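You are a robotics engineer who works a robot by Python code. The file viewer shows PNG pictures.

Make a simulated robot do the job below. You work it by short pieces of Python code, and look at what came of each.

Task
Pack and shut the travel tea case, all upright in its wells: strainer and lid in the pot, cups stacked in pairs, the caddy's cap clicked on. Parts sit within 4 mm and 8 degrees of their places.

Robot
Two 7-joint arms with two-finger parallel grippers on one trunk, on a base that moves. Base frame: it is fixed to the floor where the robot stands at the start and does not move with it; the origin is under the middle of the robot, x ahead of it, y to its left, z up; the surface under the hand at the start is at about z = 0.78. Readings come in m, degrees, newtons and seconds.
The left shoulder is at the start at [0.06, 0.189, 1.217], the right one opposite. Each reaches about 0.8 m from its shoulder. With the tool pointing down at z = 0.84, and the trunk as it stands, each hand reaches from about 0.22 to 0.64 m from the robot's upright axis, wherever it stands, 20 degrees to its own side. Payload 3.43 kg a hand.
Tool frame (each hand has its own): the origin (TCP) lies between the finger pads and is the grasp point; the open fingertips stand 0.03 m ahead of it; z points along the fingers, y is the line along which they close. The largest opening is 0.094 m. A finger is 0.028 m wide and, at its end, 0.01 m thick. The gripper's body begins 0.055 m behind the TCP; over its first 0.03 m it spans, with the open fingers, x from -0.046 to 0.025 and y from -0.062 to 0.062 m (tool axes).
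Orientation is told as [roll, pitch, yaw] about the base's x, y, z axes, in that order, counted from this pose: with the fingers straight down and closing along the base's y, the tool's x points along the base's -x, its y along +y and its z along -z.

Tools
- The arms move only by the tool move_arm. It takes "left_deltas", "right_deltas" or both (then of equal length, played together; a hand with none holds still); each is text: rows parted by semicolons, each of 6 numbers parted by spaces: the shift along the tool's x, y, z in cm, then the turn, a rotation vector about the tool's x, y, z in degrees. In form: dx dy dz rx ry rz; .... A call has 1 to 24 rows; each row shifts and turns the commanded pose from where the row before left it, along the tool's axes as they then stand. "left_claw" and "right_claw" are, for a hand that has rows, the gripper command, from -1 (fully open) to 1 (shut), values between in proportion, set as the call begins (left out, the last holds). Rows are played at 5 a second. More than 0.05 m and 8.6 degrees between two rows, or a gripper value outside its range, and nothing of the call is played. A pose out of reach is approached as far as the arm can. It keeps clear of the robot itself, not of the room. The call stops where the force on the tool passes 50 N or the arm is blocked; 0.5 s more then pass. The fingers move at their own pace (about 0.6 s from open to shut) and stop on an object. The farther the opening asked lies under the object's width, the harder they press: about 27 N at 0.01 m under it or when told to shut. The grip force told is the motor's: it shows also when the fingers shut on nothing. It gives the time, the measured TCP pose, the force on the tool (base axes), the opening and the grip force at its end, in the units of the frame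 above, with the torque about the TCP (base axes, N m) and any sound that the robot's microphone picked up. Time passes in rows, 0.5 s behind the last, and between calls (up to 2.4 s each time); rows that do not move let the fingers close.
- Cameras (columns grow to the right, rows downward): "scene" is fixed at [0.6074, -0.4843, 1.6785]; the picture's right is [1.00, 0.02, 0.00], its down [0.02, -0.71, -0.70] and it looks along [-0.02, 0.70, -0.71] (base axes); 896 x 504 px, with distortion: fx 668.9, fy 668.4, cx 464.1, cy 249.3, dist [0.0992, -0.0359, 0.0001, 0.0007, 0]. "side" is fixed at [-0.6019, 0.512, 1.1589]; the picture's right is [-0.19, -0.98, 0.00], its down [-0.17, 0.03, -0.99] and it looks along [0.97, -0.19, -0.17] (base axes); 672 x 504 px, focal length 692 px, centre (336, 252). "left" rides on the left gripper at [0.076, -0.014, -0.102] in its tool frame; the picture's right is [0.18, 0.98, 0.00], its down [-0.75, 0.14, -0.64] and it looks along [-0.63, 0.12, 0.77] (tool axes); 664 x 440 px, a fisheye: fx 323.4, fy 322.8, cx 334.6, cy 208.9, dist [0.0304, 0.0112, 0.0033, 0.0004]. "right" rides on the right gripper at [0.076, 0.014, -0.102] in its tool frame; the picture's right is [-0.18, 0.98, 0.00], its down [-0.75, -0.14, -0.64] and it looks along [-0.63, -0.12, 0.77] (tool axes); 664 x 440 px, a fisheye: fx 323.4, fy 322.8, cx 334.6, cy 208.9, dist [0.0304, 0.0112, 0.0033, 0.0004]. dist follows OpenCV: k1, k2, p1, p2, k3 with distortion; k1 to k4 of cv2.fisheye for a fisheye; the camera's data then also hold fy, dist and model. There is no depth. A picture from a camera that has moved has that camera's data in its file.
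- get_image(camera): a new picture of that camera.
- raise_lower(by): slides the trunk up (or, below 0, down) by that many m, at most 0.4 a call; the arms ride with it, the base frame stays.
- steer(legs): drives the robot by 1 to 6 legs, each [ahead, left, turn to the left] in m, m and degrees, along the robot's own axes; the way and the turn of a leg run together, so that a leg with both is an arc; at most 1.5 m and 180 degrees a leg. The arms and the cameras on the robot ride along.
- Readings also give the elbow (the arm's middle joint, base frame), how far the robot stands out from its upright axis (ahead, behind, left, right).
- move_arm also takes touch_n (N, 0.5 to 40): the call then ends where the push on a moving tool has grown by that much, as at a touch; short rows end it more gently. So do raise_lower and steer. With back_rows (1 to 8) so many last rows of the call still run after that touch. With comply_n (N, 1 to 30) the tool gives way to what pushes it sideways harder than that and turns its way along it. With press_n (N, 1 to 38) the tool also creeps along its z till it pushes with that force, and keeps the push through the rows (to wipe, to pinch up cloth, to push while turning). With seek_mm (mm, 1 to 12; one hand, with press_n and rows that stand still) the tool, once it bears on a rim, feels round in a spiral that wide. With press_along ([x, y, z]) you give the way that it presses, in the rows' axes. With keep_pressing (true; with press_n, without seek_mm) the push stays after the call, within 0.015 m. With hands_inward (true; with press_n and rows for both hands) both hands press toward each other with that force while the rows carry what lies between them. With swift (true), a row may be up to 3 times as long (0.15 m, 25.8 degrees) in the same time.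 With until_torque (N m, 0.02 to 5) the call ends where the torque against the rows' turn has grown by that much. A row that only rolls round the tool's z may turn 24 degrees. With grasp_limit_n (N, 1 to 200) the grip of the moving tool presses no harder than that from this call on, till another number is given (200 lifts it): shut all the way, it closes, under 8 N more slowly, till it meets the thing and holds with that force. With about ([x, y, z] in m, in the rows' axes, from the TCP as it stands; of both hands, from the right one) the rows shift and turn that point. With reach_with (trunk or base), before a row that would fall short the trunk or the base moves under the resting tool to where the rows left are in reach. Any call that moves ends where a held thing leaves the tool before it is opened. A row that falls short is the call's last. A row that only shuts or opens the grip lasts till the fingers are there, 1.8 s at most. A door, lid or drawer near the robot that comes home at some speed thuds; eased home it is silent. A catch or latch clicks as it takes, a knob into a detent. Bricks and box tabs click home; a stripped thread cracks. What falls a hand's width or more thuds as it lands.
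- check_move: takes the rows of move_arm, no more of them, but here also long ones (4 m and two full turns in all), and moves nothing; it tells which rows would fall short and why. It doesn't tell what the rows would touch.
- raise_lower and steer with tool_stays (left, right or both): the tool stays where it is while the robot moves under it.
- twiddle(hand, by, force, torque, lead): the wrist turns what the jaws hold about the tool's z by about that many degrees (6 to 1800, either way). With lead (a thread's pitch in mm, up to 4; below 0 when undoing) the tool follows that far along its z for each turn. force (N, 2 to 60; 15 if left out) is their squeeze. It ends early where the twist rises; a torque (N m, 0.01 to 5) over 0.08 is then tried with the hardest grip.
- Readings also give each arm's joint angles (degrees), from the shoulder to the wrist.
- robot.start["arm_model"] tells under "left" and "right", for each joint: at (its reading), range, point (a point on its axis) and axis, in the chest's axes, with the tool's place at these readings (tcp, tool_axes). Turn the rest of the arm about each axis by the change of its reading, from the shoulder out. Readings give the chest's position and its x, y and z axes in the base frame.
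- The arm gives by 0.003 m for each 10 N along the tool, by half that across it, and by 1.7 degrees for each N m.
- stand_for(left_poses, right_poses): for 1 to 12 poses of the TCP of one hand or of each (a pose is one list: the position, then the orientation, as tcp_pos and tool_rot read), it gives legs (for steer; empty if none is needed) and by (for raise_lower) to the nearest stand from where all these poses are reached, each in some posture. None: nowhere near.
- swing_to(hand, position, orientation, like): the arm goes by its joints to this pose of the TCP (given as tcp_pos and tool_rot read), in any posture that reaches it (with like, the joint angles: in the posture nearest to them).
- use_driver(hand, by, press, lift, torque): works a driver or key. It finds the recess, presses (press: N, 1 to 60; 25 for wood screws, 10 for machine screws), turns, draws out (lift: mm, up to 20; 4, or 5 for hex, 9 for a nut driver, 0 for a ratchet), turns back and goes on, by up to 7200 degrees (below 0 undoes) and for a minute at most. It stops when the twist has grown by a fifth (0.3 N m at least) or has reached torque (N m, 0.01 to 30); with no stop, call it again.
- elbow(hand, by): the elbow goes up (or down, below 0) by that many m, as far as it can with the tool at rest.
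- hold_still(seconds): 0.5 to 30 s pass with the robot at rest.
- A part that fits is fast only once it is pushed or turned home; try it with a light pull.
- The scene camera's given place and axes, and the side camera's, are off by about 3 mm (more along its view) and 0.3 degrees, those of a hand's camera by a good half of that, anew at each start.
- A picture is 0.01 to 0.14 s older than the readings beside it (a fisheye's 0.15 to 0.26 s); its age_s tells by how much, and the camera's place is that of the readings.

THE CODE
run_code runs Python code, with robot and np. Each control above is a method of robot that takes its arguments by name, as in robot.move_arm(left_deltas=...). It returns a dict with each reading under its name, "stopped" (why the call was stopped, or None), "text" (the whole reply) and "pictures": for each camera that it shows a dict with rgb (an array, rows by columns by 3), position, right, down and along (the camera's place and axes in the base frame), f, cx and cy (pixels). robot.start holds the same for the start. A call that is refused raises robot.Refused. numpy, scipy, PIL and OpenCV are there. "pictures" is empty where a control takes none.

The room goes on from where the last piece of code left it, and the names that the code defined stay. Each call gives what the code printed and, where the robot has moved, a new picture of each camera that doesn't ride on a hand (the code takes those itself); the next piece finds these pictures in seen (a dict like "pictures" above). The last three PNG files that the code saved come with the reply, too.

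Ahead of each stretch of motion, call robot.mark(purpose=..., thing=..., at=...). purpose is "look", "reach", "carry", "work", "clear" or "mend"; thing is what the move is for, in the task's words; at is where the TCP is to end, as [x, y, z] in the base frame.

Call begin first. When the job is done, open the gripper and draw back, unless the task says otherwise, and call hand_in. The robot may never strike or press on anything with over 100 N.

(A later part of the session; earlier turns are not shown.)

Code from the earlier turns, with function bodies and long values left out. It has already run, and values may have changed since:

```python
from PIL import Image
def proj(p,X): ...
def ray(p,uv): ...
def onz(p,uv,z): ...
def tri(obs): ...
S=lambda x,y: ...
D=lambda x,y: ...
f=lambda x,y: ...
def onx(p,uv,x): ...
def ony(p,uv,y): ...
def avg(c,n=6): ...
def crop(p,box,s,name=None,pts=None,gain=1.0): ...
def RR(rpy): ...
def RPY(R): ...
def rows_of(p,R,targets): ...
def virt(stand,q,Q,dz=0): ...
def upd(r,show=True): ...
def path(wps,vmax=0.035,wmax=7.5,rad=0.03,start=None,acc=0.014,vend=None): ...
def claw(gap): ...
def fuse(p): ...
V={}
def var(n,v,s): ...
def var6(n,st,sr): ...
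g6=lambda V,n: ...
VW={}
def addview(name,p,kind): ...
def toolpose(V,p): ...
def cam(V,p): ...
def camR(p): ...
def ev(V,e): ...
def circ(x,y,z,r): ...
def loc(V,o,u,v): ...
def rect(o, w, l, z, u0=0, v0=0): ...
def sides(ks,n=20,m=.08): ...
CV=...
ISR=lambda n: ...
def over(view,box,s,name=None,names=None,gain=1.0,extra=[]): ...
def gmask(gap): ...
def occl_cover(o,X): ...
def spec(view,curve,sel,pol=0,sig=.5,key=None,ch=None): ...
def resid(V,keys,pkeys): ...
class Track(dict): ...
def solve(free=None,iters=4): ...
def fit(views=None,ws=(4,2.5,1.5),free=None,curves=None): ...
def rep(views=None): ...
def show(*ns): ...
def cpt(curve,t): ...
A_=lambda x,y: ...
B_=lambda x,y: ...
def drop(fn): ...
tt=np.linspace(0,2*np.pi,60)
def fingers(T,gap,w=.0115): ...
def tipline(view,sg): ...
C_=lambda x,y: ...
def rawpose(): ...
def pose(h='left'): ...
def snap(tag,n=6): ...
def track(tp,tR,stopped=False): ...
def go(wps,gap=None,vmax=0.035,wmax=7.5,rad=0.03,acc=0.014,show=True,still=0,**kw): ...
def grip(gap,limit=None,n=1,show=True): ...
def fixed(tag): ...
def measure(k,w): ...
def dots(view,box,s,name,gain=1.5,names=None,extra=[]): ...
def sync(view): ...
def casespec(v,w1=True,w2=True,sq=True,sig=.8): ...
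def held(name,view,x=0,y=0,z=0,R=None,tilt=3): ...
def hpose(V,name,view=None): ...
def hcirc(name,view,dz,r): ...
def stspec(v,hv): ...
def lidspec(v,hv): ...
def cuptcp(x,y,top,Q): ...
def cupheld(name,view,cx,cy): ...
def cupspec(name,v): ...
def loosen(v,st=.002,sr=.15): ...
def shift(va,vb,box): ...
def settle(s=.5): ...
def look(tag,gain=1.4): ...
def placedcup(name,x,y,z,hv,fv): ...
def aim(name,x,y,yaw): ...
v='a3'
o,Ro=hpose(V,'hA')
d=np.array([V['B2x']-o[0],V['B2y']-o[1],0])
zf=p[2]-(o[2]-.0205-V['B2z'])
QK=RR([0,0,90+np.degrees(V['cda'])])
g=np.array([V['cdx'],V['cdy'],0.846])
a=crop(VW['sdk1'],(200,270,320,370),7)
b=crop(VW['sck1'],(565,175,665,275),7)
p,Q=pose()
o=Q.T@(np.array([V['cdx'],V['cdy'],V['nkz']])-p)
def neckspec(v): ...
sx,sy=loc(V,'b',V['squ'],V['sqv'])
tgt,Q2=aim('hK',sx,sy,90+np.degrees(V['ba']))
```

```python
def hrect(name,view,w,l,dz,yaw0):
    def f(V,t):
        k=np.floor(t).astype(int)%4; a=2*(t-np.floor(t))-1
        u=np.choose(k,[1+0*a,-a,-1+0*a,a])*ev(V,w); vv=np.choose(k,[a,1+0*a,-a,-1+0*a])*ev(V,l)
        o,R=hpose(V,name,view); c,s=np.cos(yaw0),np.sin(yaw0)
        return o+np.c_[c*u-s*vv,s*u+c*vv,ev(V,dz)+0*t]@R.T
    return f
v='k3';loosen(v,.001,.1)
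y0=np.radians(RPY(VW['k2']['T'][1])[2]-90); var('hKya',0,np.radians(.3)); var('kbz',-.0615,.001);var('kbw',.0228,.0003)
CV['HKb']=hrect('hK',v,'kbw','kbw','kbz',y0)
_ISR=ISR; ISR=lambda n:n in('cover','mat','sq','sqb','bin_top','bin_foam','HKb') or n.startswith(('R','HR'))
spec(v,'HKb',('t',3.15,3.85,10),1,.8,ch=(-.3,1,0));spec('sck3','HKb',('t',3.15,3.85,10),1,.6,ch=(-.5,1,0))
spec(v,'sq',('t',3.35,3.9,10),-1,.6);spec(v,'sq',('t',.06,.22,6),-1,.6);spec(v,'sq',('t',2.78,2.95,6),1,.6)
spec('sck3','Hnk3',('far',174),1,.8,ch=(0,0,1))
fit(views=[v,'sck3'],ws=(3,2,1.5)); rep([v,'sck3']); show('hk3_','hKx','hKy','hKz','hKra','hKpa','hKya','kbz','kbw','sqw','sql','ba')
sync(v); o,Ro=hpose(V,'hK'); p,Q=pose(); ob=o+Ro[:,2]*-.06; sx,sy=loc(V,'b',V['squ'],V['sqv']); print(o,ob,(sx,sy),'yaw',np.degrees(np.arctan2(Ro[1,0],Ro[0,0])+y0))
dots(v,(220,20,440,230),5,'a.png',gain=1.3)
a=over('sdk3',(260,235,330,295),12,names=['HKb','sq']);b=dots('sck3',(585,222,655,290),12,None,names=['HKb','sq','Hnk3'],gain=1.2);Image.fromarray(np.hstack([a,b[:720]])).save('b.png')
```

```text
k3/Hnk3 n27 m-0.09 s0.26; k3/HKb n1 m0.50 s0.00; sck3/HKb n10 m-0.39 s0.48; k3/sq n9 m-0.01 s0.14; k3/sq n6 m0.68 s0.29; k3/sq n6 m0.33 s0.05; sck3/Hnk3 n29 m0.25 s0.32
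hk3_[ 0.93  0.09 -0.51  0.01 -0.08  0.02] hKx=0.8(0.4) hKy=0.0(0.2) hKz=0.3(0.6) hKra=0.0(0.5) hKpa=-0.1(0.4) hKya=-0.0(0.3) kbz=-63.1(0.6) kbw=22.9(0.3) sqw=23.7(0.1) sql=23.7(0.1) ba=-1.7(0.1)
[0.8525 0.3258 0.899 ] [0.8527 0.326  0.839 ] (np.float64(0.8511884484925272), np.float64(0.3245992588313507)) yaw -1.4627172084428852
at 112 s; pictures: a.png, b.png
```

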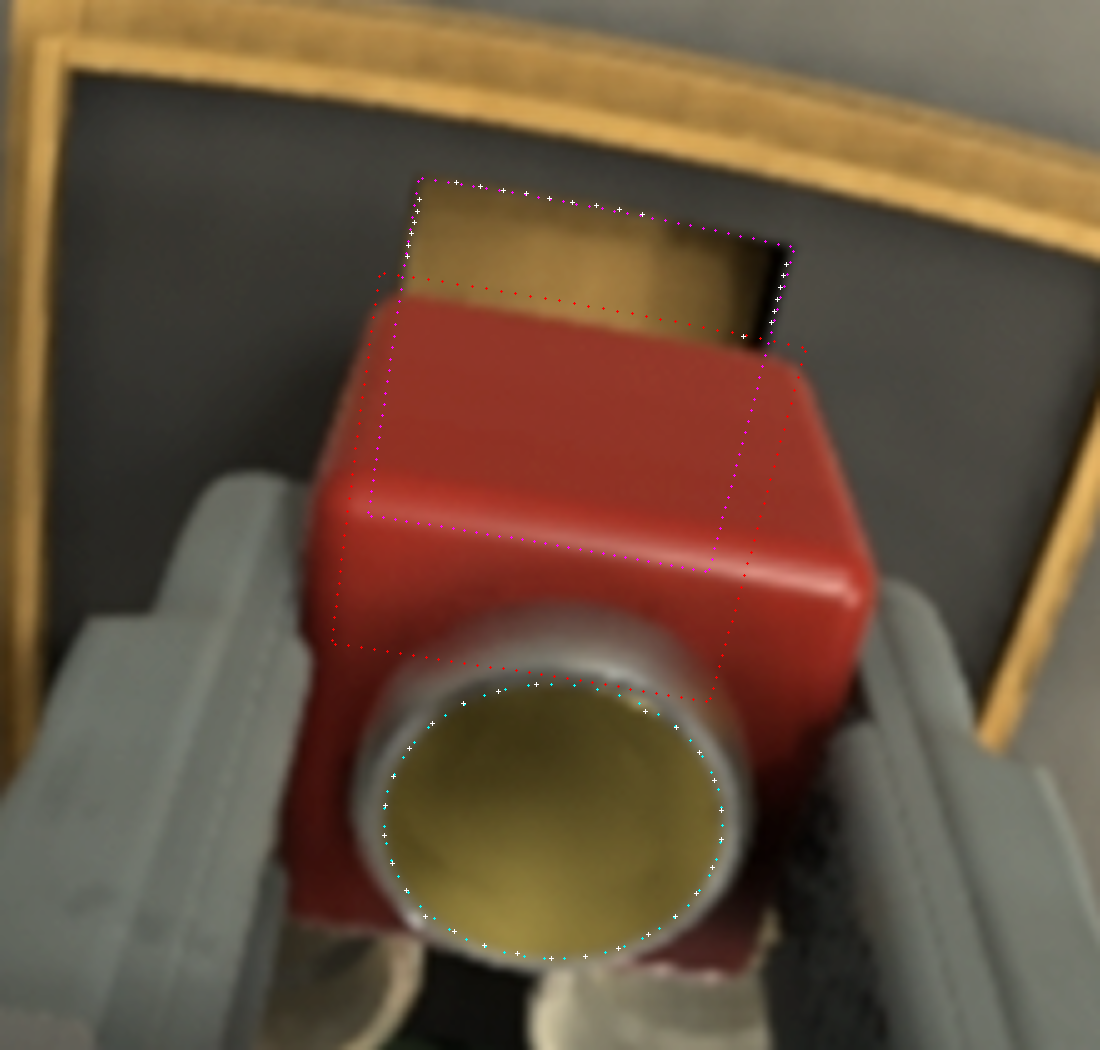

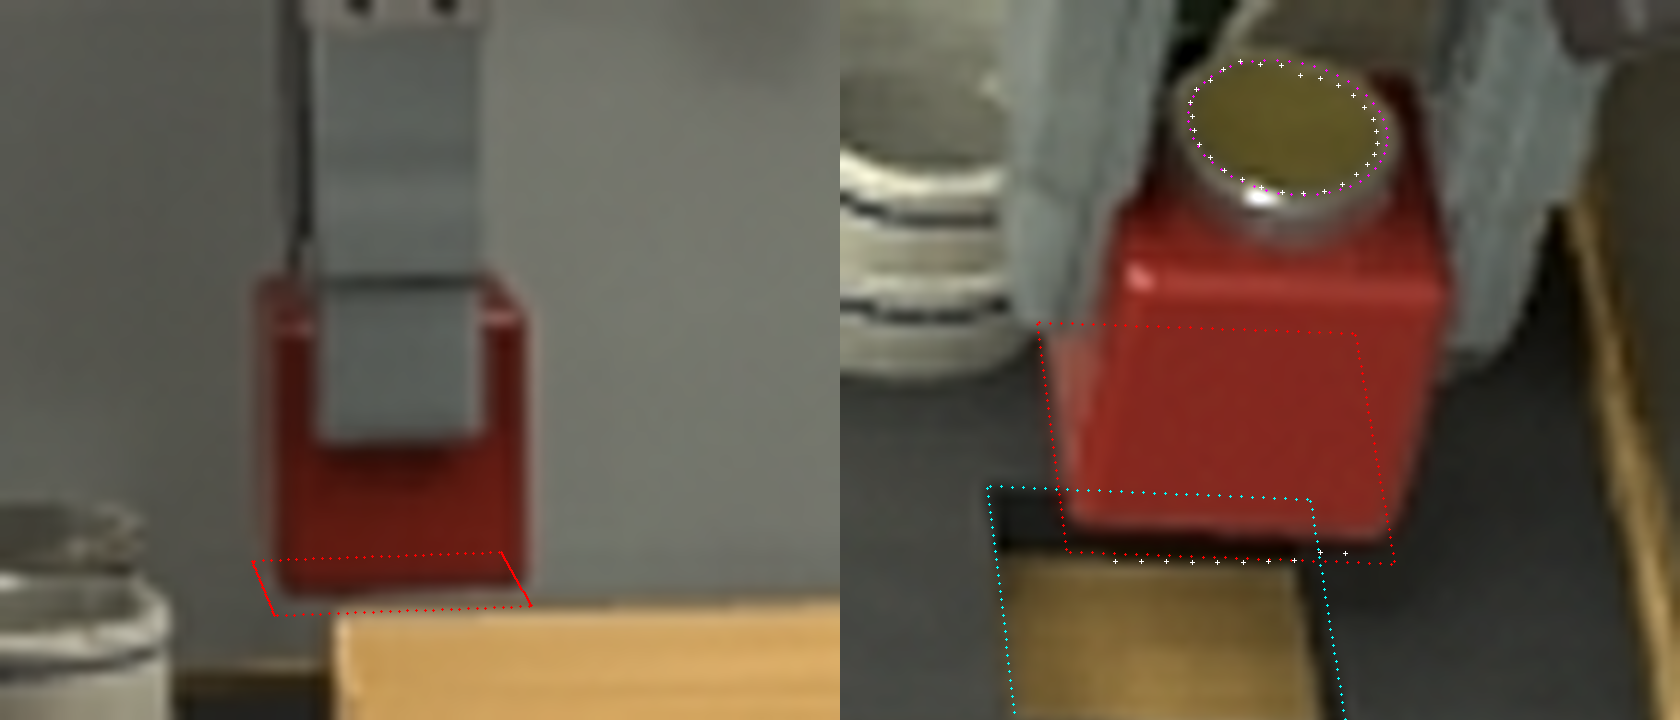

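```python
drop(lambda s:s[1]=='HKb'); var('kbz',-.060,.0015);var('kbw',.0222,.0006)
spec(v,'HKb',('t',3.15,3.85,10),-1,.8,ch=(1,-1.3,0));spec('sck3','HKb',('t',3.15,3.85,10),-1,.6,ch=(1,-1.3,0));spec('sdk3','HKb',('t',2.15,2.85,10),-1,.8,ch=(1,-1.3,0))
fit(views=[v,'sck3','sdk3'],ws=(3,2,1.5)); rep([v,'sck3','sdk3']); show('hk3_','hKx','hKy','hKz','hKra','hKpa','hKya','kbz','kbw','sqw','sql','ba')
sync(v); o,Ro=hpose(V,'hK'); p,Q=pose(); ob=o+Ro[:,2]*-.06; sx,sy=loc(V,'b',V['squ'],V['sqv']); print(o,ob,(sx,sy),'yaw',np.degrees(np.arctan2(Ro[1,0],Ro[0,0])+y0))
d=np.array([sx-ob[0],sy-ob[1],0]); zf=p[2]-(o[2]-V['nkz']); print('d',d,'expected',zf)
assert np.abs(d).max()<.003
r=go([(p+d+[0,0,-.02],None),([*(p+d)[:2],zf-.003],None)],vmax=.005,acc=.002,touch_n=4)
snap('k4');fixed('k4');look('k4')
```

```text
k3/Hnk3 n27 m-0.08 s0.27; k3/sq n9 m0.09 s0.12; k3/sq n6 m0.68 s0.29; k3/sq n6 m0.32 s0.06; sck3/Hnk3 n29 m0.25 s0.40; k3/HKb n10 m-0.13 s0.09; sck3/HKb n10 m0.45 s0.17; sdk3/HKb n10 m-0.40 s0.16
hk3_[ 0.9   0.33 -0.31 -0.02 -0.08  0.01] hKx=0.8(0.4) hKy=0.0(0.2) hKz=0.2(0.5) hKra=-0.0(0.5) hKpa=0.0(0.4) hKya=0.0(0.3) kbz=-58.9(0.6) kbw=22.1(0.5) sqw=23.7(0.1) sql=23.7(0.1) ba=-1.7(0.1)
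[0.8525 0.3261 0.8993] [0.8526 0.3261 0.8393] (np.float64(0.8511553419435204), np.float64(0.32473068500805297)) yaw -1.5167281819662461
d [-0.0015 -0.0014  0.    ] expected 0.8470673806196156
time: 114.8 | left_tcp_pos: [0.85, 0.325, 0.861] | left_tool_rot: [0.0, -0.2, 88.6] | left_wrist_force: [0.8, -0.9, -0.9] | left_wrist_torque: [0.0, -0.01, 0.03] | left_finger_gap: 0.0456 | left_gripper_force: 12.8 | left_joint angles: [80.2, 81.8, 9.0, 48.3, -0.2, 40.9, 97.8] | left joints allow a turn about the tool's z of: [270.0, -70.0] | robot x, y, heading: [0.1475, 0.4686, -89.2] | chest position: [0.1483, 0.4646, 1.2626] | stopped in row 11 (left hand): the force on the tool changed by as much as was asked; the commanded pose now lies on the row's line, as far along as the tool got
STOPPED stopped in row 11 (left hand): the force on the tool changed by as much as was asked; the commanded pose now lies on the row's line, as far along as the tool got
meas-target mm [-1.5 -0.9 16.2] deg [0.01 0.04 0.07] EST [0.8497 0.3247 0.8603] [-0.02 -0.19 88.55]
at 115 s; pictures: scene, side, b.png, a.png
```

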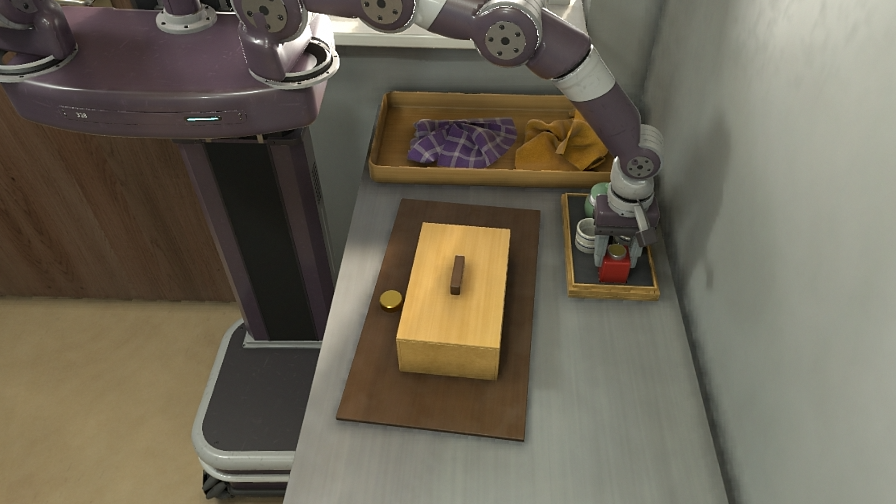

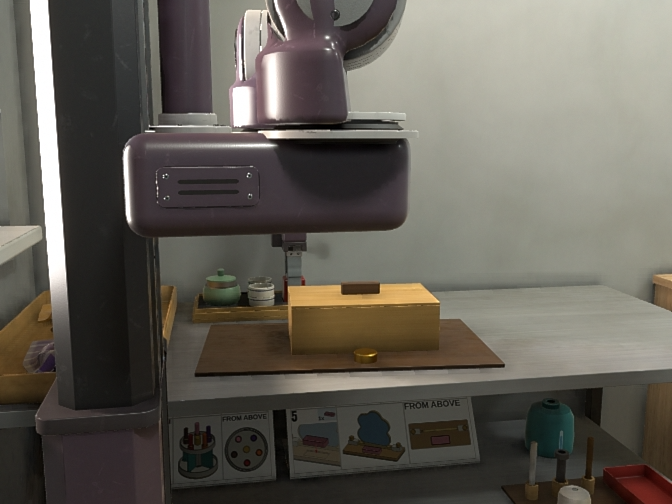

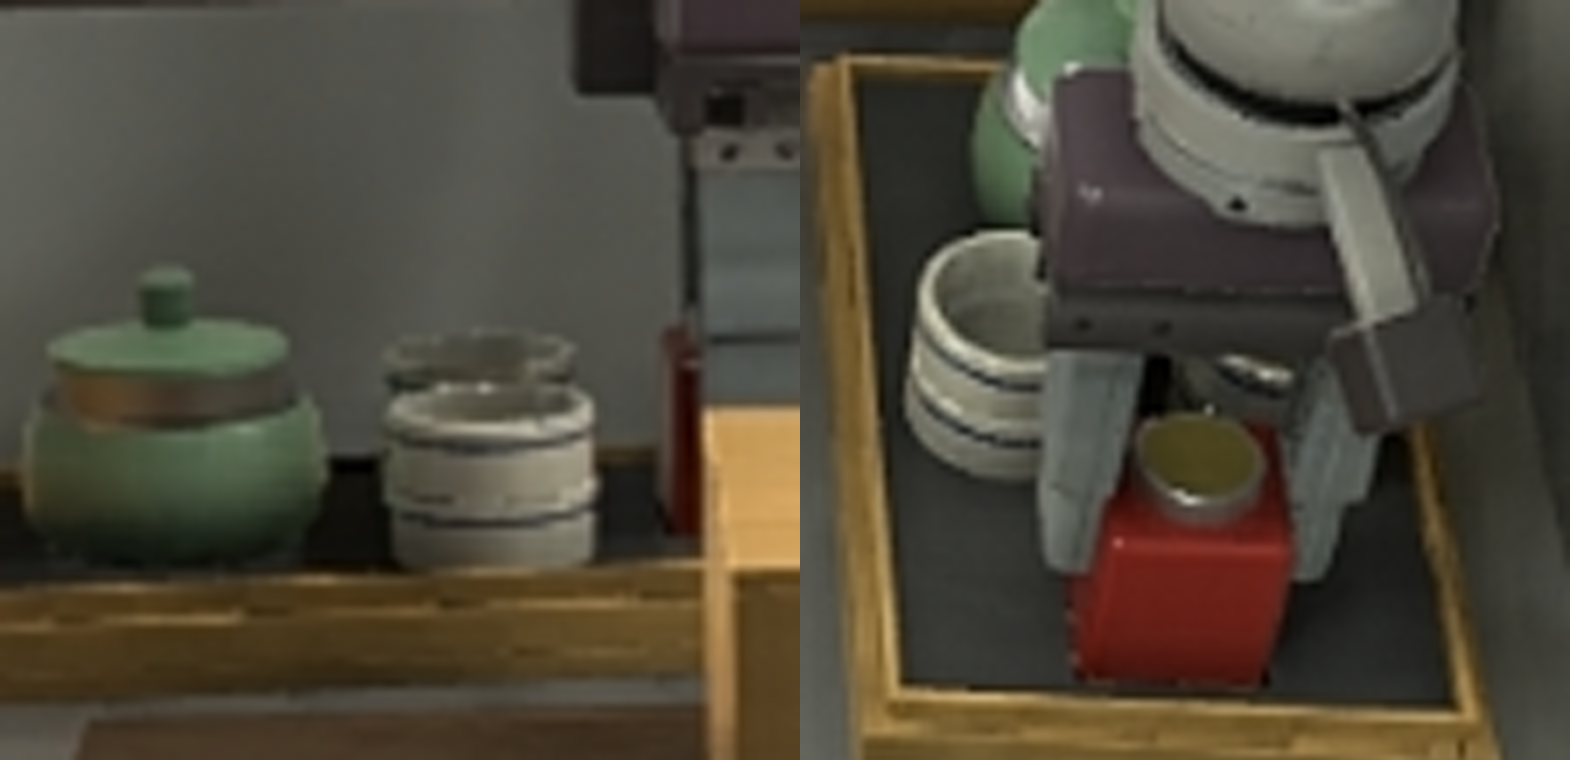

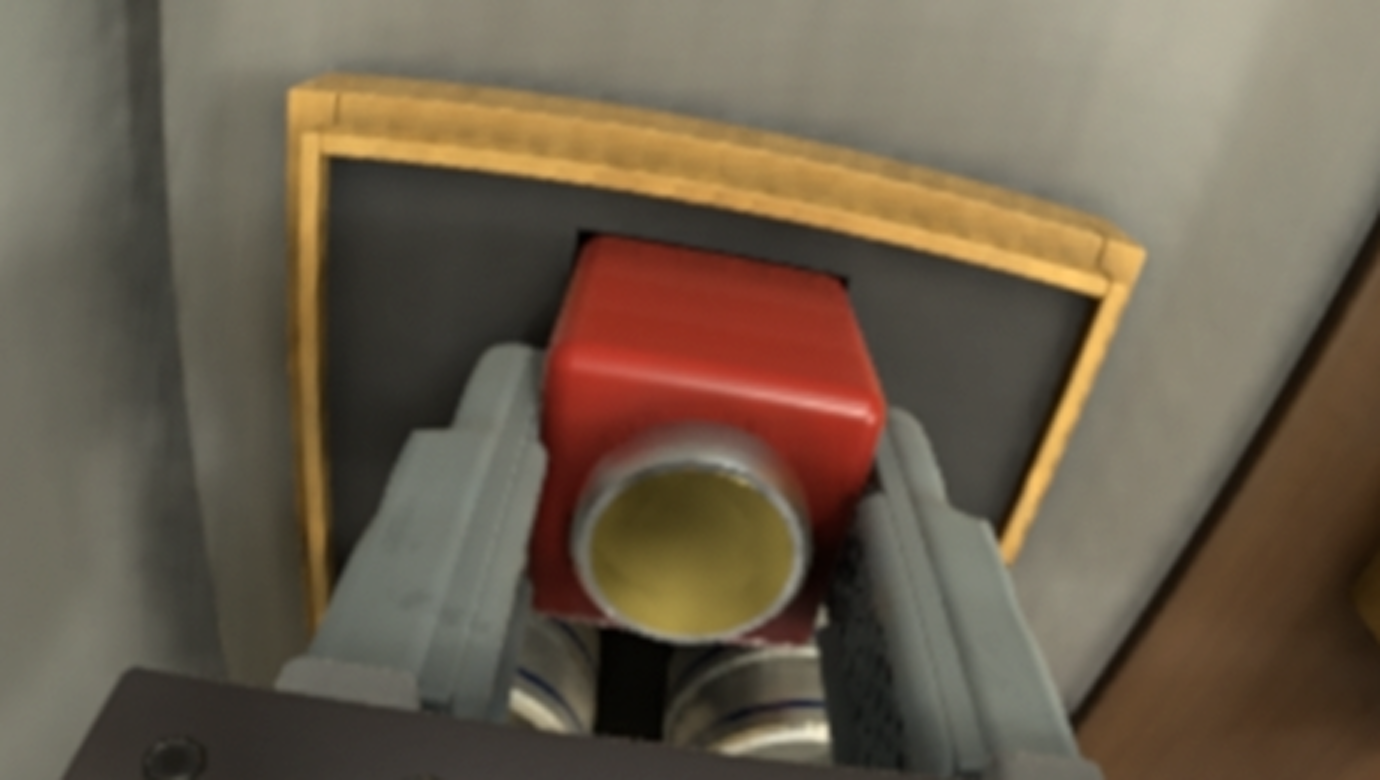

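```python
v='k4';loosen(v,.001,.1);neckspec(v)
# the lip's inner top edge, with its own size, links the two hand views
var('liw',.0675,.003);var('lil',.118,.003)
CV['Rli']=rect('b','liw','lil','btz')
var('bow',.077,.003);var('bol',.127,.003);var('lez',.796,.004);var('tbz',.7805,.003)
CV['Rledge']=rect('b','bow','bol','lez');CV['Rfoot']=rect('b','bow','bol','tbz')
for w in('k3','k4'):
    spec(w,'Rli',('s',[3]),1,.6,ch=(1,0,-1));spec(w,'Rledge',('t',.02,.25,8),-1,.6,ch=(1,0,-1));spec(w,'Rfoot',('s',[3]),-1,.6,ch=(1,0,-1))
spec('sck4','Hnk4',('far',174),1,.8,ch=(0,0,1))
fit(views=[v,'k3','sck4'],ws=(3,2,1.5)); rep([v,'k3','sck4']); show('hk3_','hk4_','hKx','hKy','hKz','hKra','hKpa','bow','bol','lez','tbz','lil')
sync(v); o,Ro=hpose(V,'hK'); p,Q=pose(); ob=o+Ro[:,2]*-.06; sx,sy=loc(V,'b',V['squ'],V['sqv']); print(o,ob,(sx,sy),'yaw',np.degrees(np.arctan2(Ro[1,0],Ro[0,0])+y0))
print('case shift px',shift('scd3','sck4',(560,286,665,303)),shift('sck1','sck4',(558,188,580,303)))
CV['HRk4']=hrect('hK',v,'kbw','kbw','kbz',y0)
over(v,(270,60,410,150),11,'a.png',names=['sq','HRk4'],gain=2);
```

```text
k3/Hnk3 n27 m-0.09 s0.26; k3/sq n9 m0.08 s0.14; k3/sq n6 m0.78 s0.27; k3/sq n6 m0.30 s0.06; k3/HKb n10 m-0.09 s0.09; k4/Hnk4 n26 m-0.10 s0.23; k3/Rli n16 m0.03 s0.04; k3/Rledge n8 m-0.07 s0.12; k3/Rfoot n16 m-0.02 s0.05; k4/Rli n16 m-0.07 s0.07; k4/Rledge n8 m0.09 s0.12; k4/Rfoot n16 m-0.02 s0.06; sck4/Hnk4 n29 m0.33 s0.32
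hk3_[ 0.8   0.31 -0.39 -0.02 -0.07  0.02] hk4_[ 0.63  0.17 -0.87  0.   -0.02 -0.  ] hKx=0.8(0.3) hKy=-0.0(0.1) hKz=0.2(0.5) hKra=-0.1(0.5) hKpa=0.1(0.4) bow=78.0(1.1) bol=127.0(0.7) lez=794.4(3.2) tbz=781.0(2.5) lil=118.0(0.6)
[0.8503 0.324  0.8592] [0.8504 0.324  0.7992] (np.float64(0.8511144888349895), np.float64(0.3247031226136702)) yaw -1.4623772581746148
case shift px (0.981, array([-0.0278,  0.0223], dtype=float32)) (0.998, array([-0.0228,  0.0191], dtype=float32))
at 115 s; pictures: a.png
```

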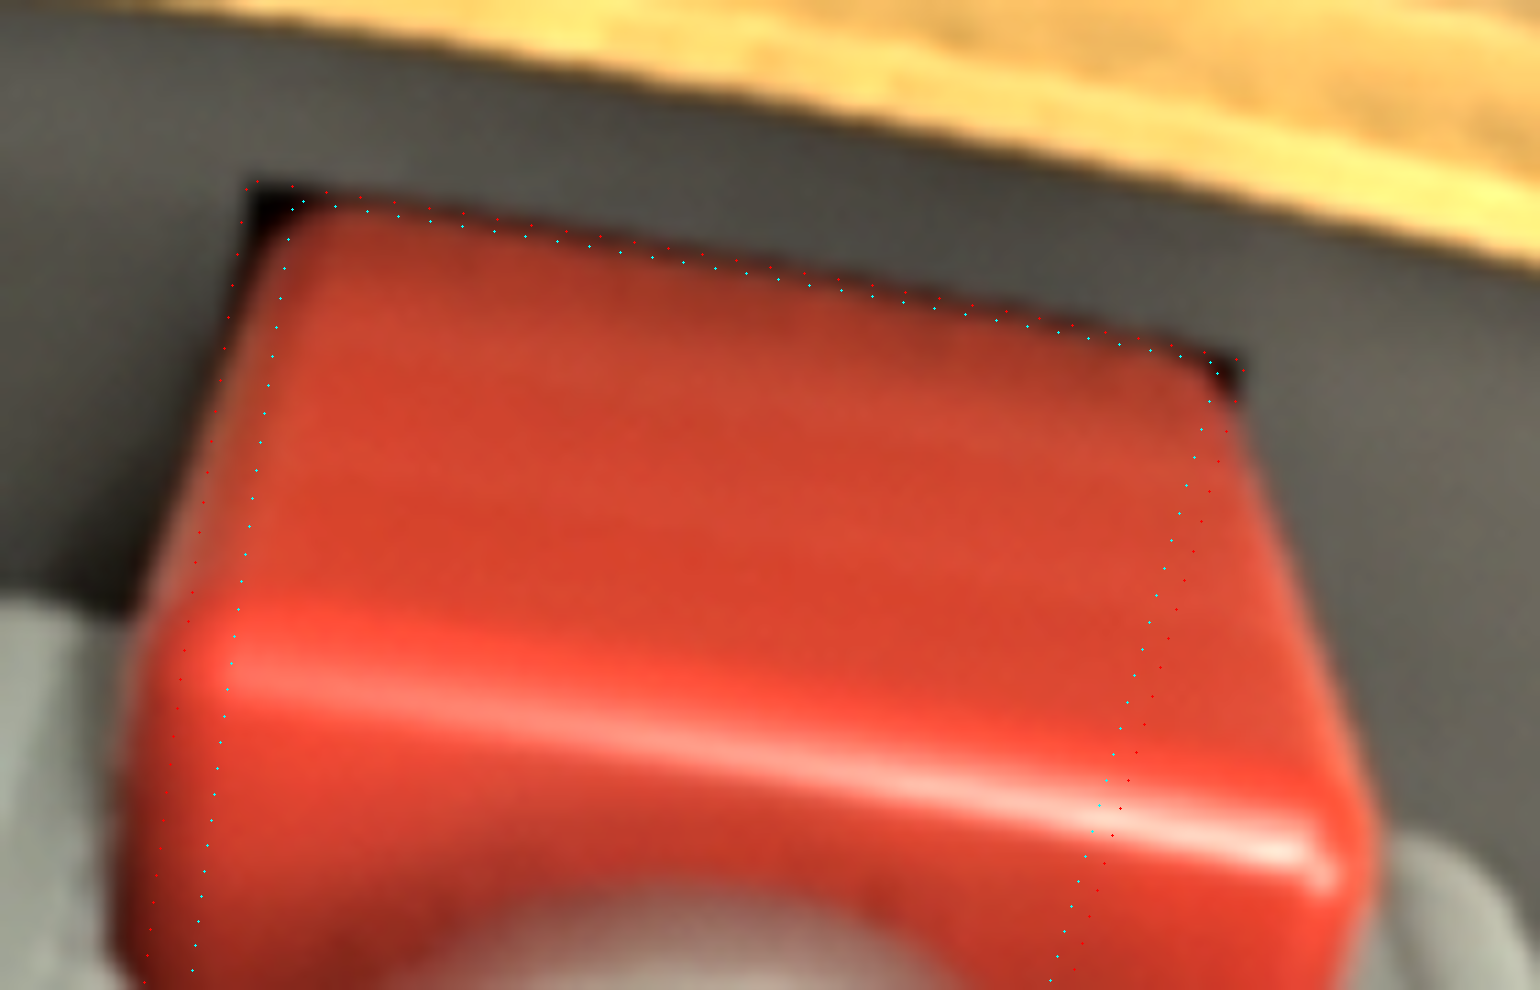

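```python
p,Q=pose(); d=np.array([.0009,.0007,0]); zf=p[2]-(o[2]-V['nkz']); print('expected',zf)
r=go([(p+d+[0,0,-.0003],None),([*(p+d)[:2],zf-.003],None)],vmax=.003,acc=.001,touch_n=6,rad=.0005)
snap('k5');fixed('k5');look('k5')
```

```text
expected 0.8470477753487755
time: 117.3 | left_tcp_pos: [0.852, 0.325, 0.8489] | left_tool_rot: [0.0, -0.1, 88.6] | left_wrist_force: [-0.3, 0.2, 1.1] | left_wrist_torque: [-0.04, -0.05, 0.01] | left_finger_gap: 0.0456 | left_gripper_force: 13.1 | left_joint angles: [80.2, 84.8, 8.1, 45.7, -0.1, 41.4, 97.7] | left joints allow a turn about the tool's z of: [270.0, -70.0] | robot x, y, heading: [0.1475, 0.4686, -89.2] | chest position: [0.1479, 0.4647, 1.2626] | stopped in row 9 (left hand): the force on the tool changed by as much as was asked; the commanded pose now lies on the row's line, as far along as the tool got
STOPPED stopped in row 9 (left hand): the force on the tool changed by as much as was asked; the commanded pose now lies on the row's line, as far along as the tool got
meas-target mm [ 0.1 -0.5  4.8] deg [-0.09  0.06  0.03] EST [0.8513 0.3252 0.8489] [-0.   -0.13 88.57]
at 117 s; pictures: scene, side, b.png, a.png
```

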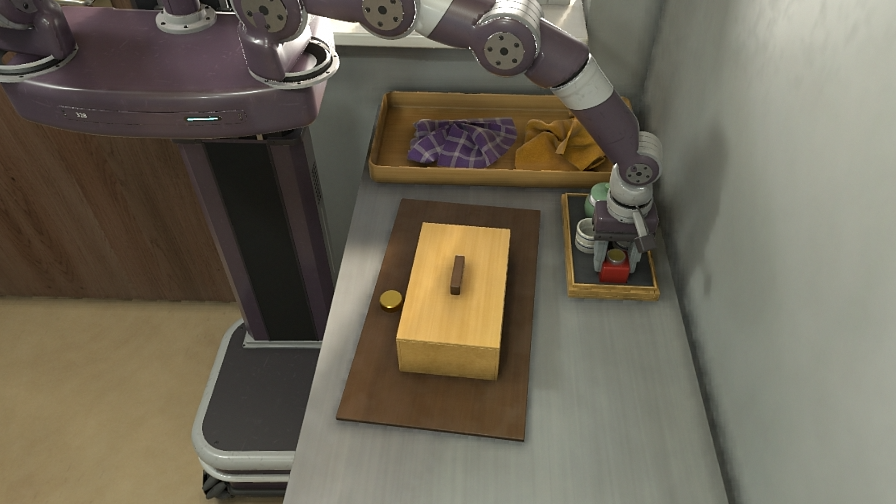

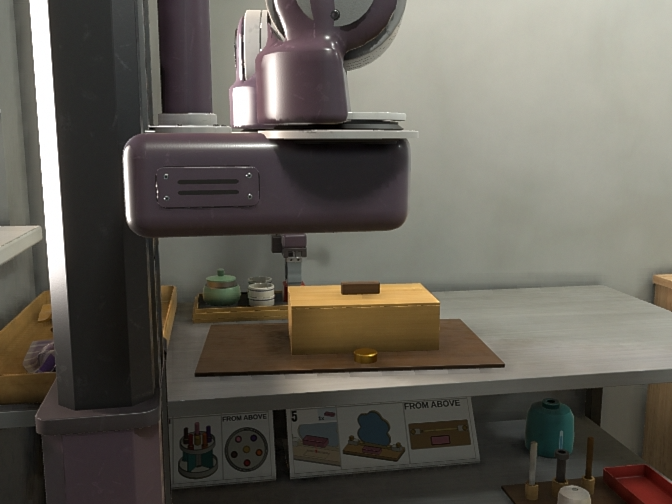

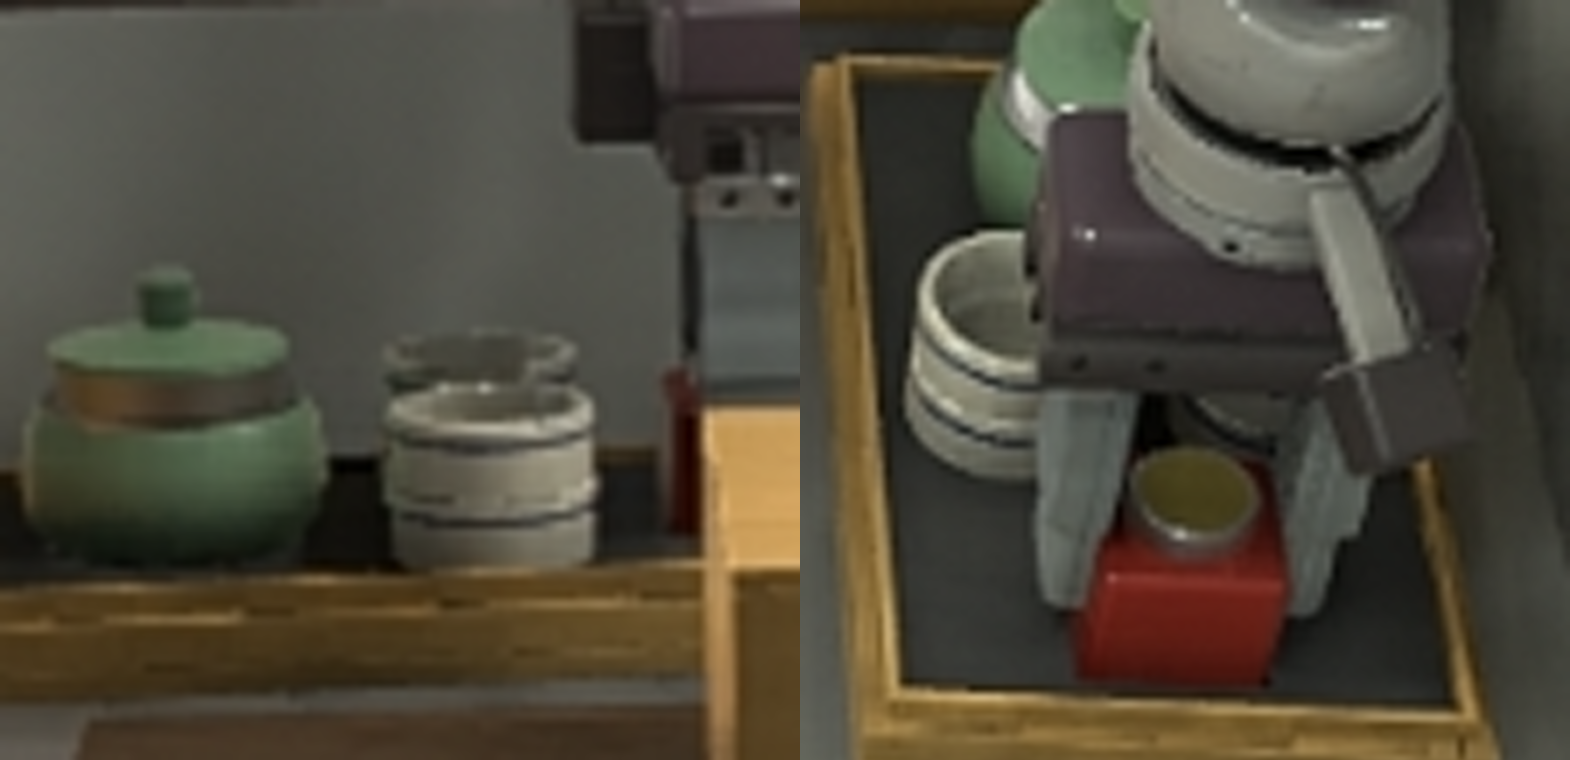

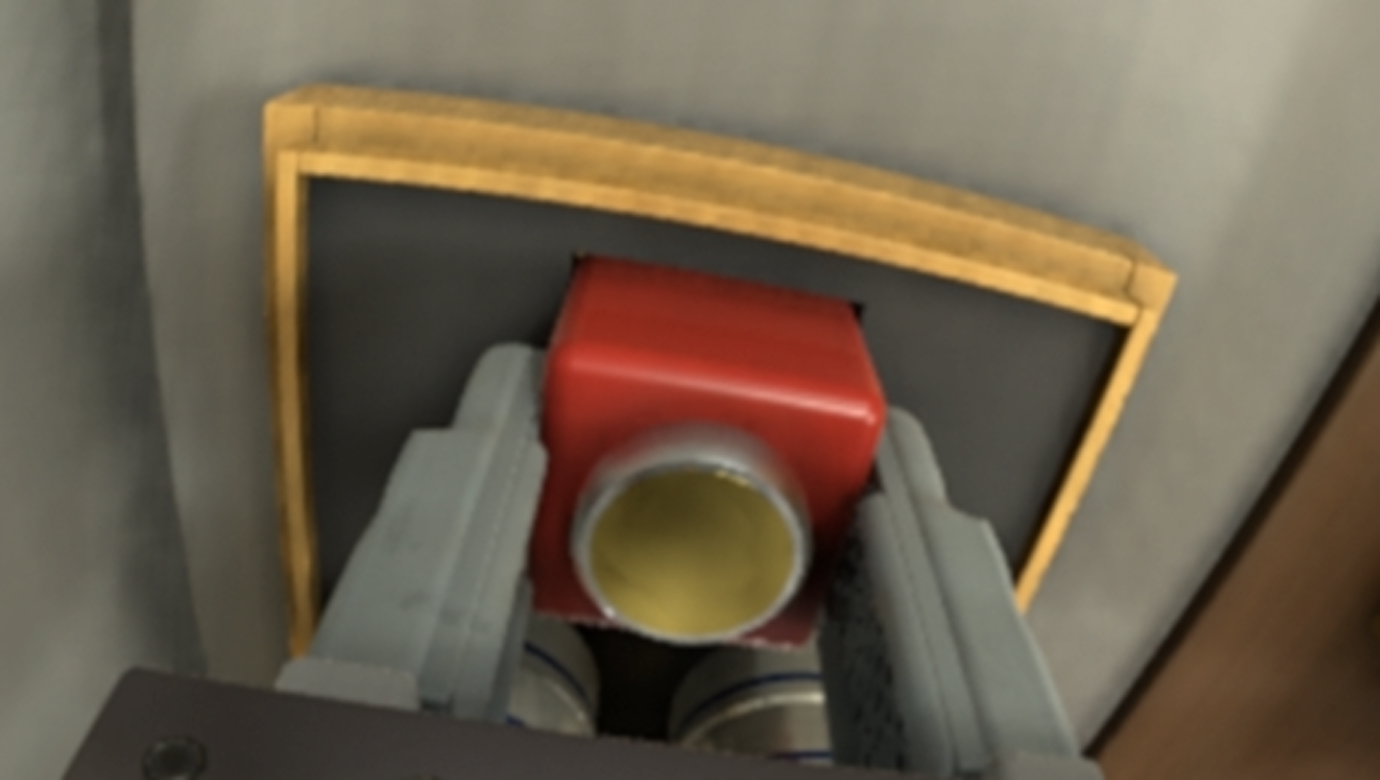

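```python
p,Q=pose()
robot.mark(purpose='clear',thing='caddy',at=[p[0],p[1],0.93])
grip(0.060)
snap('k6')
QP=RR([0,0,-5]); g=np.array([V['capx']-.001,V['capy'],0.848])
robot.mark(purpose='reach',thing="caddy's cap",at=[V['capx'],V['capy'],0.820])
go([([p[0],p[1],0.942],None),([g[0],g[1],0.945],QP),(g,None)],rad=.035,vmax=.038,still=3)
snap('q1');fixed('q1')
over('q1',(100,0,560,260),3,'a.png',gain=1.2,names=['cap','cover','mat'])
a=over('sdq1',(320,280,440,380),7,names=['cap'],extra=[circ('capx','capy',.786,.019)(V,tt)]);b=crop(VW['scq1'],(565,205,665,305),7);Image.fromarray(np.hstack([a,b])).save('b.png')
```

```text
time: 117.8 | left_tcp_pos: [0.8519, 0.3252, 0.8484] | left_tool_rot: [0.0, -0.2, 88.6] | left_wrist_force: [-0.4, -0.3, -0.4] | left_mean force: [0.03, 0.03, 0.63] | left_wrist_torque: [-0.04, -0.01, 0.03] | left_finger_gap: 0.0595 | left_gripper_force: 0.1 | left_joint angles: [80.2, 84.9, 8.1, 45.7, -0.2, 41.4, 97.7] | left joints allow a turn about the tool's z of: [270.0, -70.0] | robot x, y, heading: [0.1475, 0.4686, -89.2] | chest position: [0.1482, 0.4646, 1.2626]
meas-target mm [-0.1  0.  -0.5] deg [0.05 0.05 0.01] EST [0.8513 0.3252 0.8486] [ 0.02 -0.15 88.57]
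time: 122.5 | left_tcp_pos: [0.4649, 0.2578, 0.8466] | left_tool_rot: [-0.1, 0.1, -5.2] | left_wrist_force: [0.1, -0.2, -0.1] | left_mean force: [0.38, -0.29, 0.02] | left_wrist_torque: [0.02, -0.01, 0.01] | left_finger_gap: 0.0595 | left_gripper_force: 0.1 | left_joint angles: [40.1, 47.1, 50.4, 105.4, -0.7, -23.1, 44.7] | left joints allow a turn about the tool's z of: [210.0, -120.0] | robot x, y, heading: [0.1475, 0.4686, -89.2] | chest position: [0.147, 0.4634, 1.2629]
meas-target mm [-1.7  2.1 -1.4] deg [-0.13  0.05 -0.19] EST [0.4646 0.2571 0.847 ] [-0.1   0.03 -5.15]
at 123 s; pictures: scene, side, a.png, b.png
```

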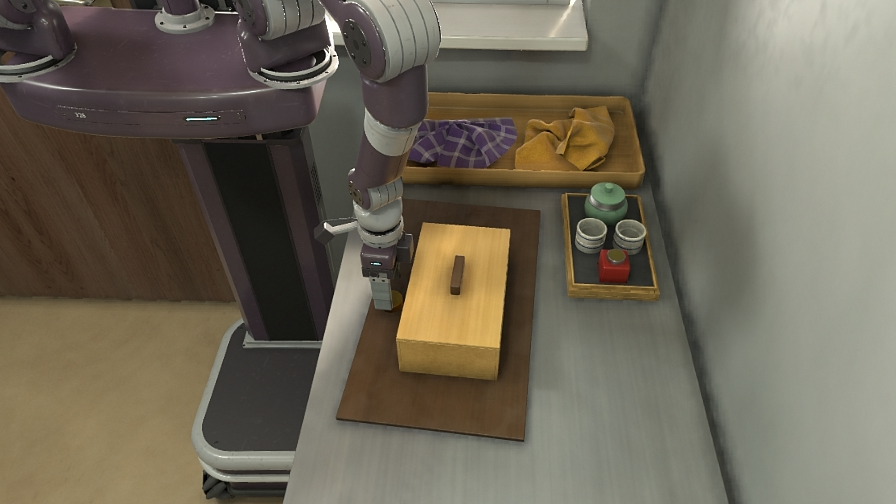

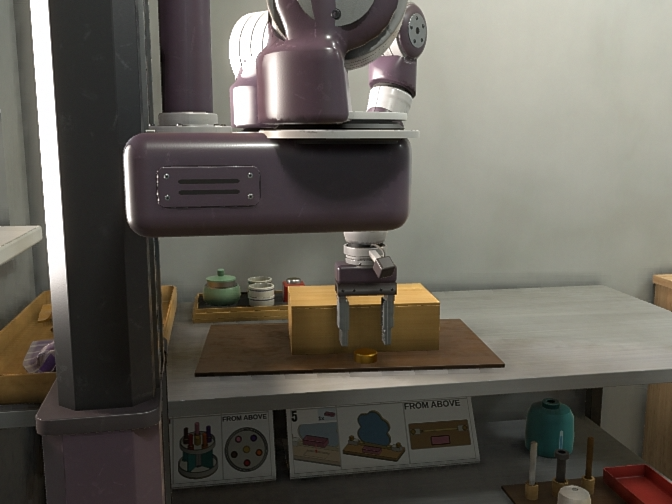

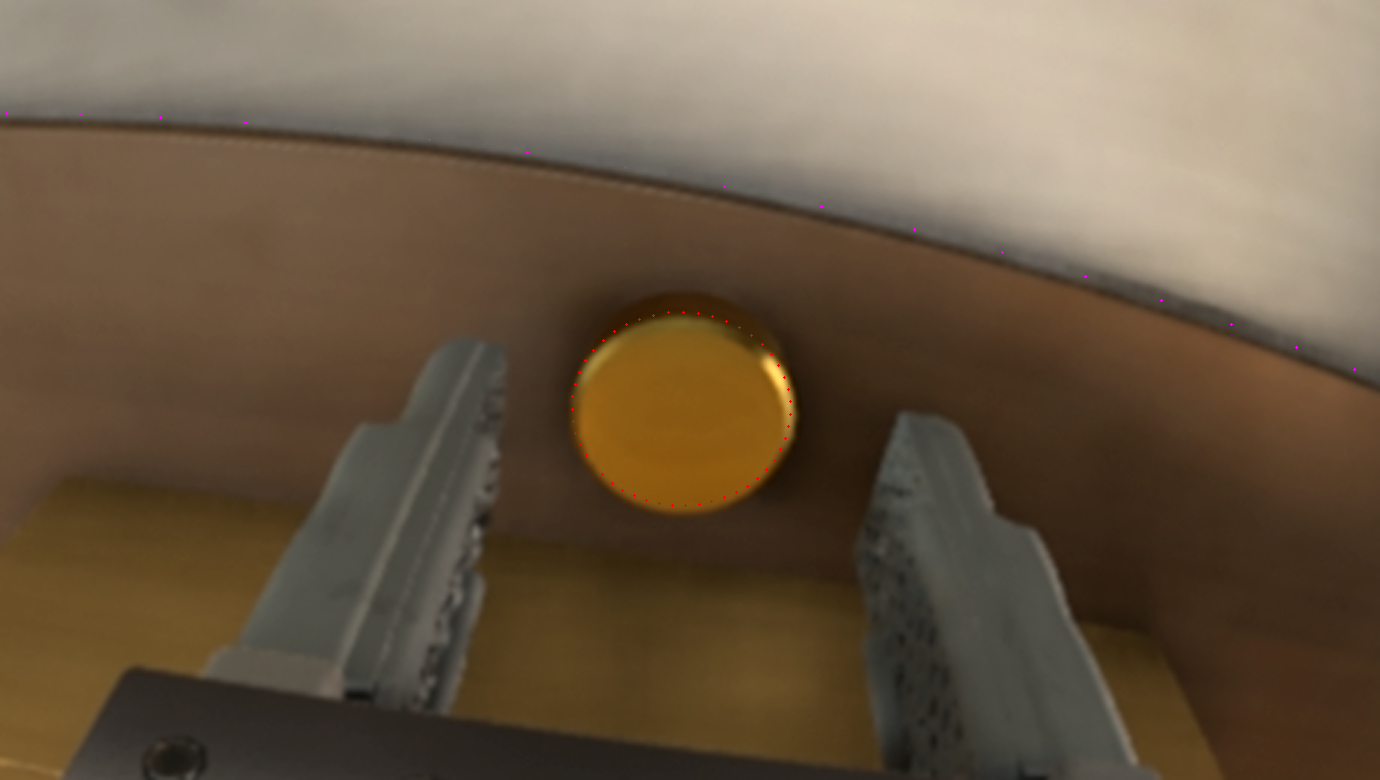

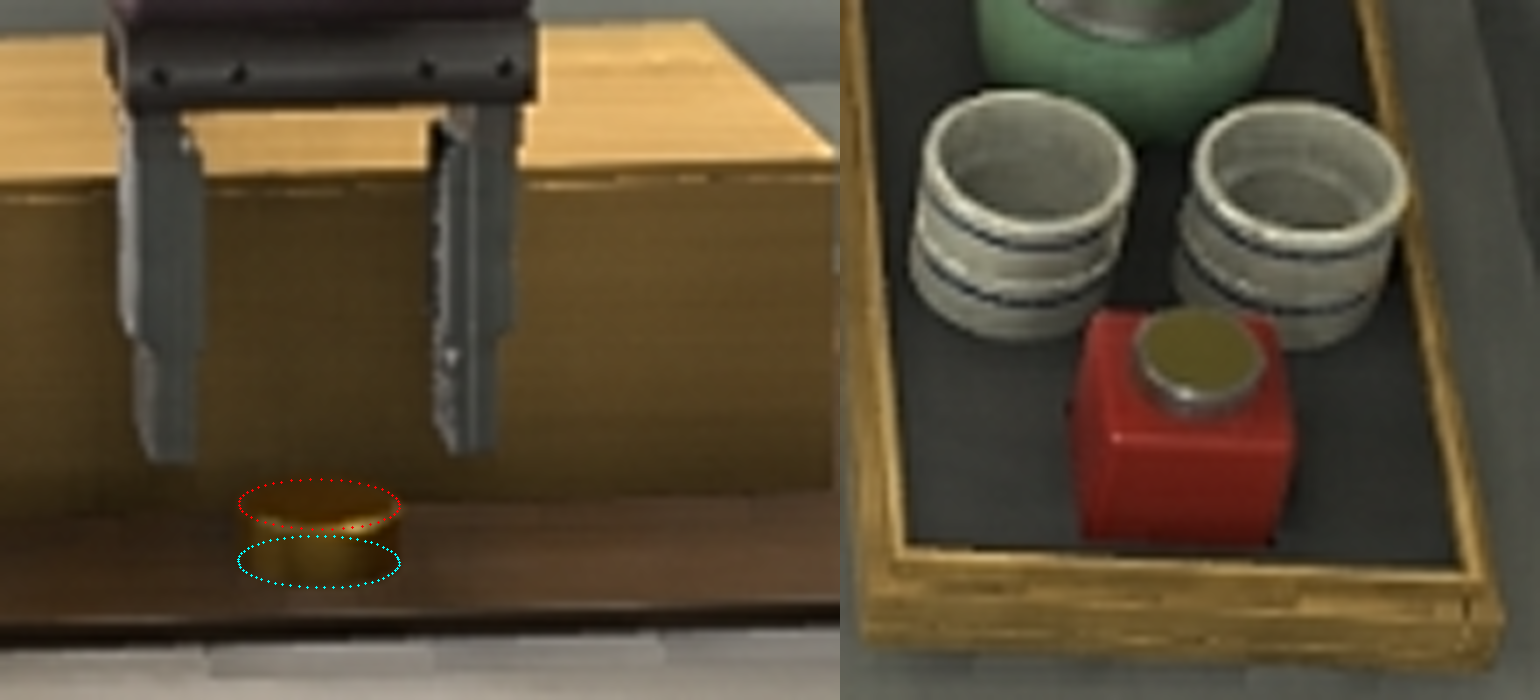

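```python
for n,val in zip('xyz',(sx,sy,V['nkz'])): var('nk2'+n,val,.003)
CV['necki2']=circ('nk2x','nk2y','nk2z','nki')
def basespec(w): spec(w,'Rli',('s',[3]),1,.6,ch=(1,0,-1));spec(w,'Rledge',('t',.02,.25,8),-1,.6,ch=(1,0,-1));spec(w,'Rfoot',('s',[3]),-1,.6,ch=(1,0,-1))
spec('k6','necki2',('far',174),1,.8,ch=(0,0,1));spec('scq1','necki2',('far',174),1,.8,ch=(0,0,1));basespec('k6')
drop(lambda s:s[1]=='cap'); var('capdz',-.014,.002)
CV['capb']=circ('capx','capy',lambda V:V['capz']+V['capdz'],'capr')
gold=(.7,.5,-1.2)
spec('sc0','cap',('far',85),-1,.5);spec('st','cap',('far',85),-1,.7);spec('q1','cap',('far',85),-1,.8);spec('q1','capb',('near',50),1,1,ch=(0,0,1));spec('sd0','capb',('near',60),1,.7,ch=(0,0,1));spec('sd0','cap',('far',60),1,.7,ch=(0,0,1))
loosen('q1',.001,.1)
fit(views=['k6','scq1','q1','sc0','st','sd0'],curves=['necki2','Rli','Rledge','Rfoot','cap','capb'],ws=(3.5,2,1.5)); rep(['k6','scq1','q1']); show('hk6_','hq1_','nk2x','nk2y','nk2z','nkz','capx','capy','capz','capr','capdz'); sync('q1')
g=np.array([V['capx'],V['capy'],V['capz']+V['capdz']+.0335]); print(g)
assert .818<g[2]<.823
p,Q=pose()
go([([g[0],g[1],p[2]-.012],QP),(g,None)],vmax=.012,acc=.005)
snap('q2');fixed('q2')
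over('q2',(100,0,560,260),3,'a.png',gain=1.2,names=['cap','capb'])
over('sdq2',(320,280,440,380),9,'b.png',names=['cap','capb']);
```

```text
k6/necki2 n27 m-0.14 s0.28; scq1/necki2 n29 m0.29 s0.33; k6/Rli n16 m-0.01 s0.07; k6/Rledge n8 m-0.01 s0.16; k6/Rfoot n16 m0.04 s0.07; q1/cap n13 m0.01 s0.14; q1/capb n8 m0.06 s0.30
hk6_[-0.49 -0.31 -1.16  0.01  0.01 -0.  ] hq1_[-0.17 -0.81 -0.27 -0.    0.   -0.  ] nk2x=850.9(0.3) nk2y=324.1(0.5) nk2z=847.5(0.8) nkz=846.9(0.5) capx=467.1(0.4) capy=254.7(0.4) capz=803.0(0.6) capr=17.9(0.2) capdz=-17.7(0.6)
[0.4671 0.2547 0.8188]
time: 123.8 | left_tcp_pos: [0.4651, 0.2546, 0.8215] | left_tool_rot: [-0.1, 0.1, -5.2] | left_wrist_force: [-0.4, 0.5, -0.2] | left_wrist_torque: [0.01, 0.0, -0.01] | left_finger_gap: 0.0595 | left_gripper_force: 0.1 | left_joint angles: [40.2, 52.9, 50.4, 99.7, -0.7, -23.1, 44.6] | left joints allow a turn about the tool's z of: [210.0, -120.0] | robot x, y, heading: [0.1475, 0.4686, -89.2] | chest position: [0.1471, 0.4633, 1.263]
meas-target mm [-1.6 -0.2  2. ] deg [-0.16  0.13 -0.16] EST [0.4664 0.2546 0.8196] [-0.08  0.05 -5.07]
at 124 s; pictures: scene, side, a.png, b.png
```

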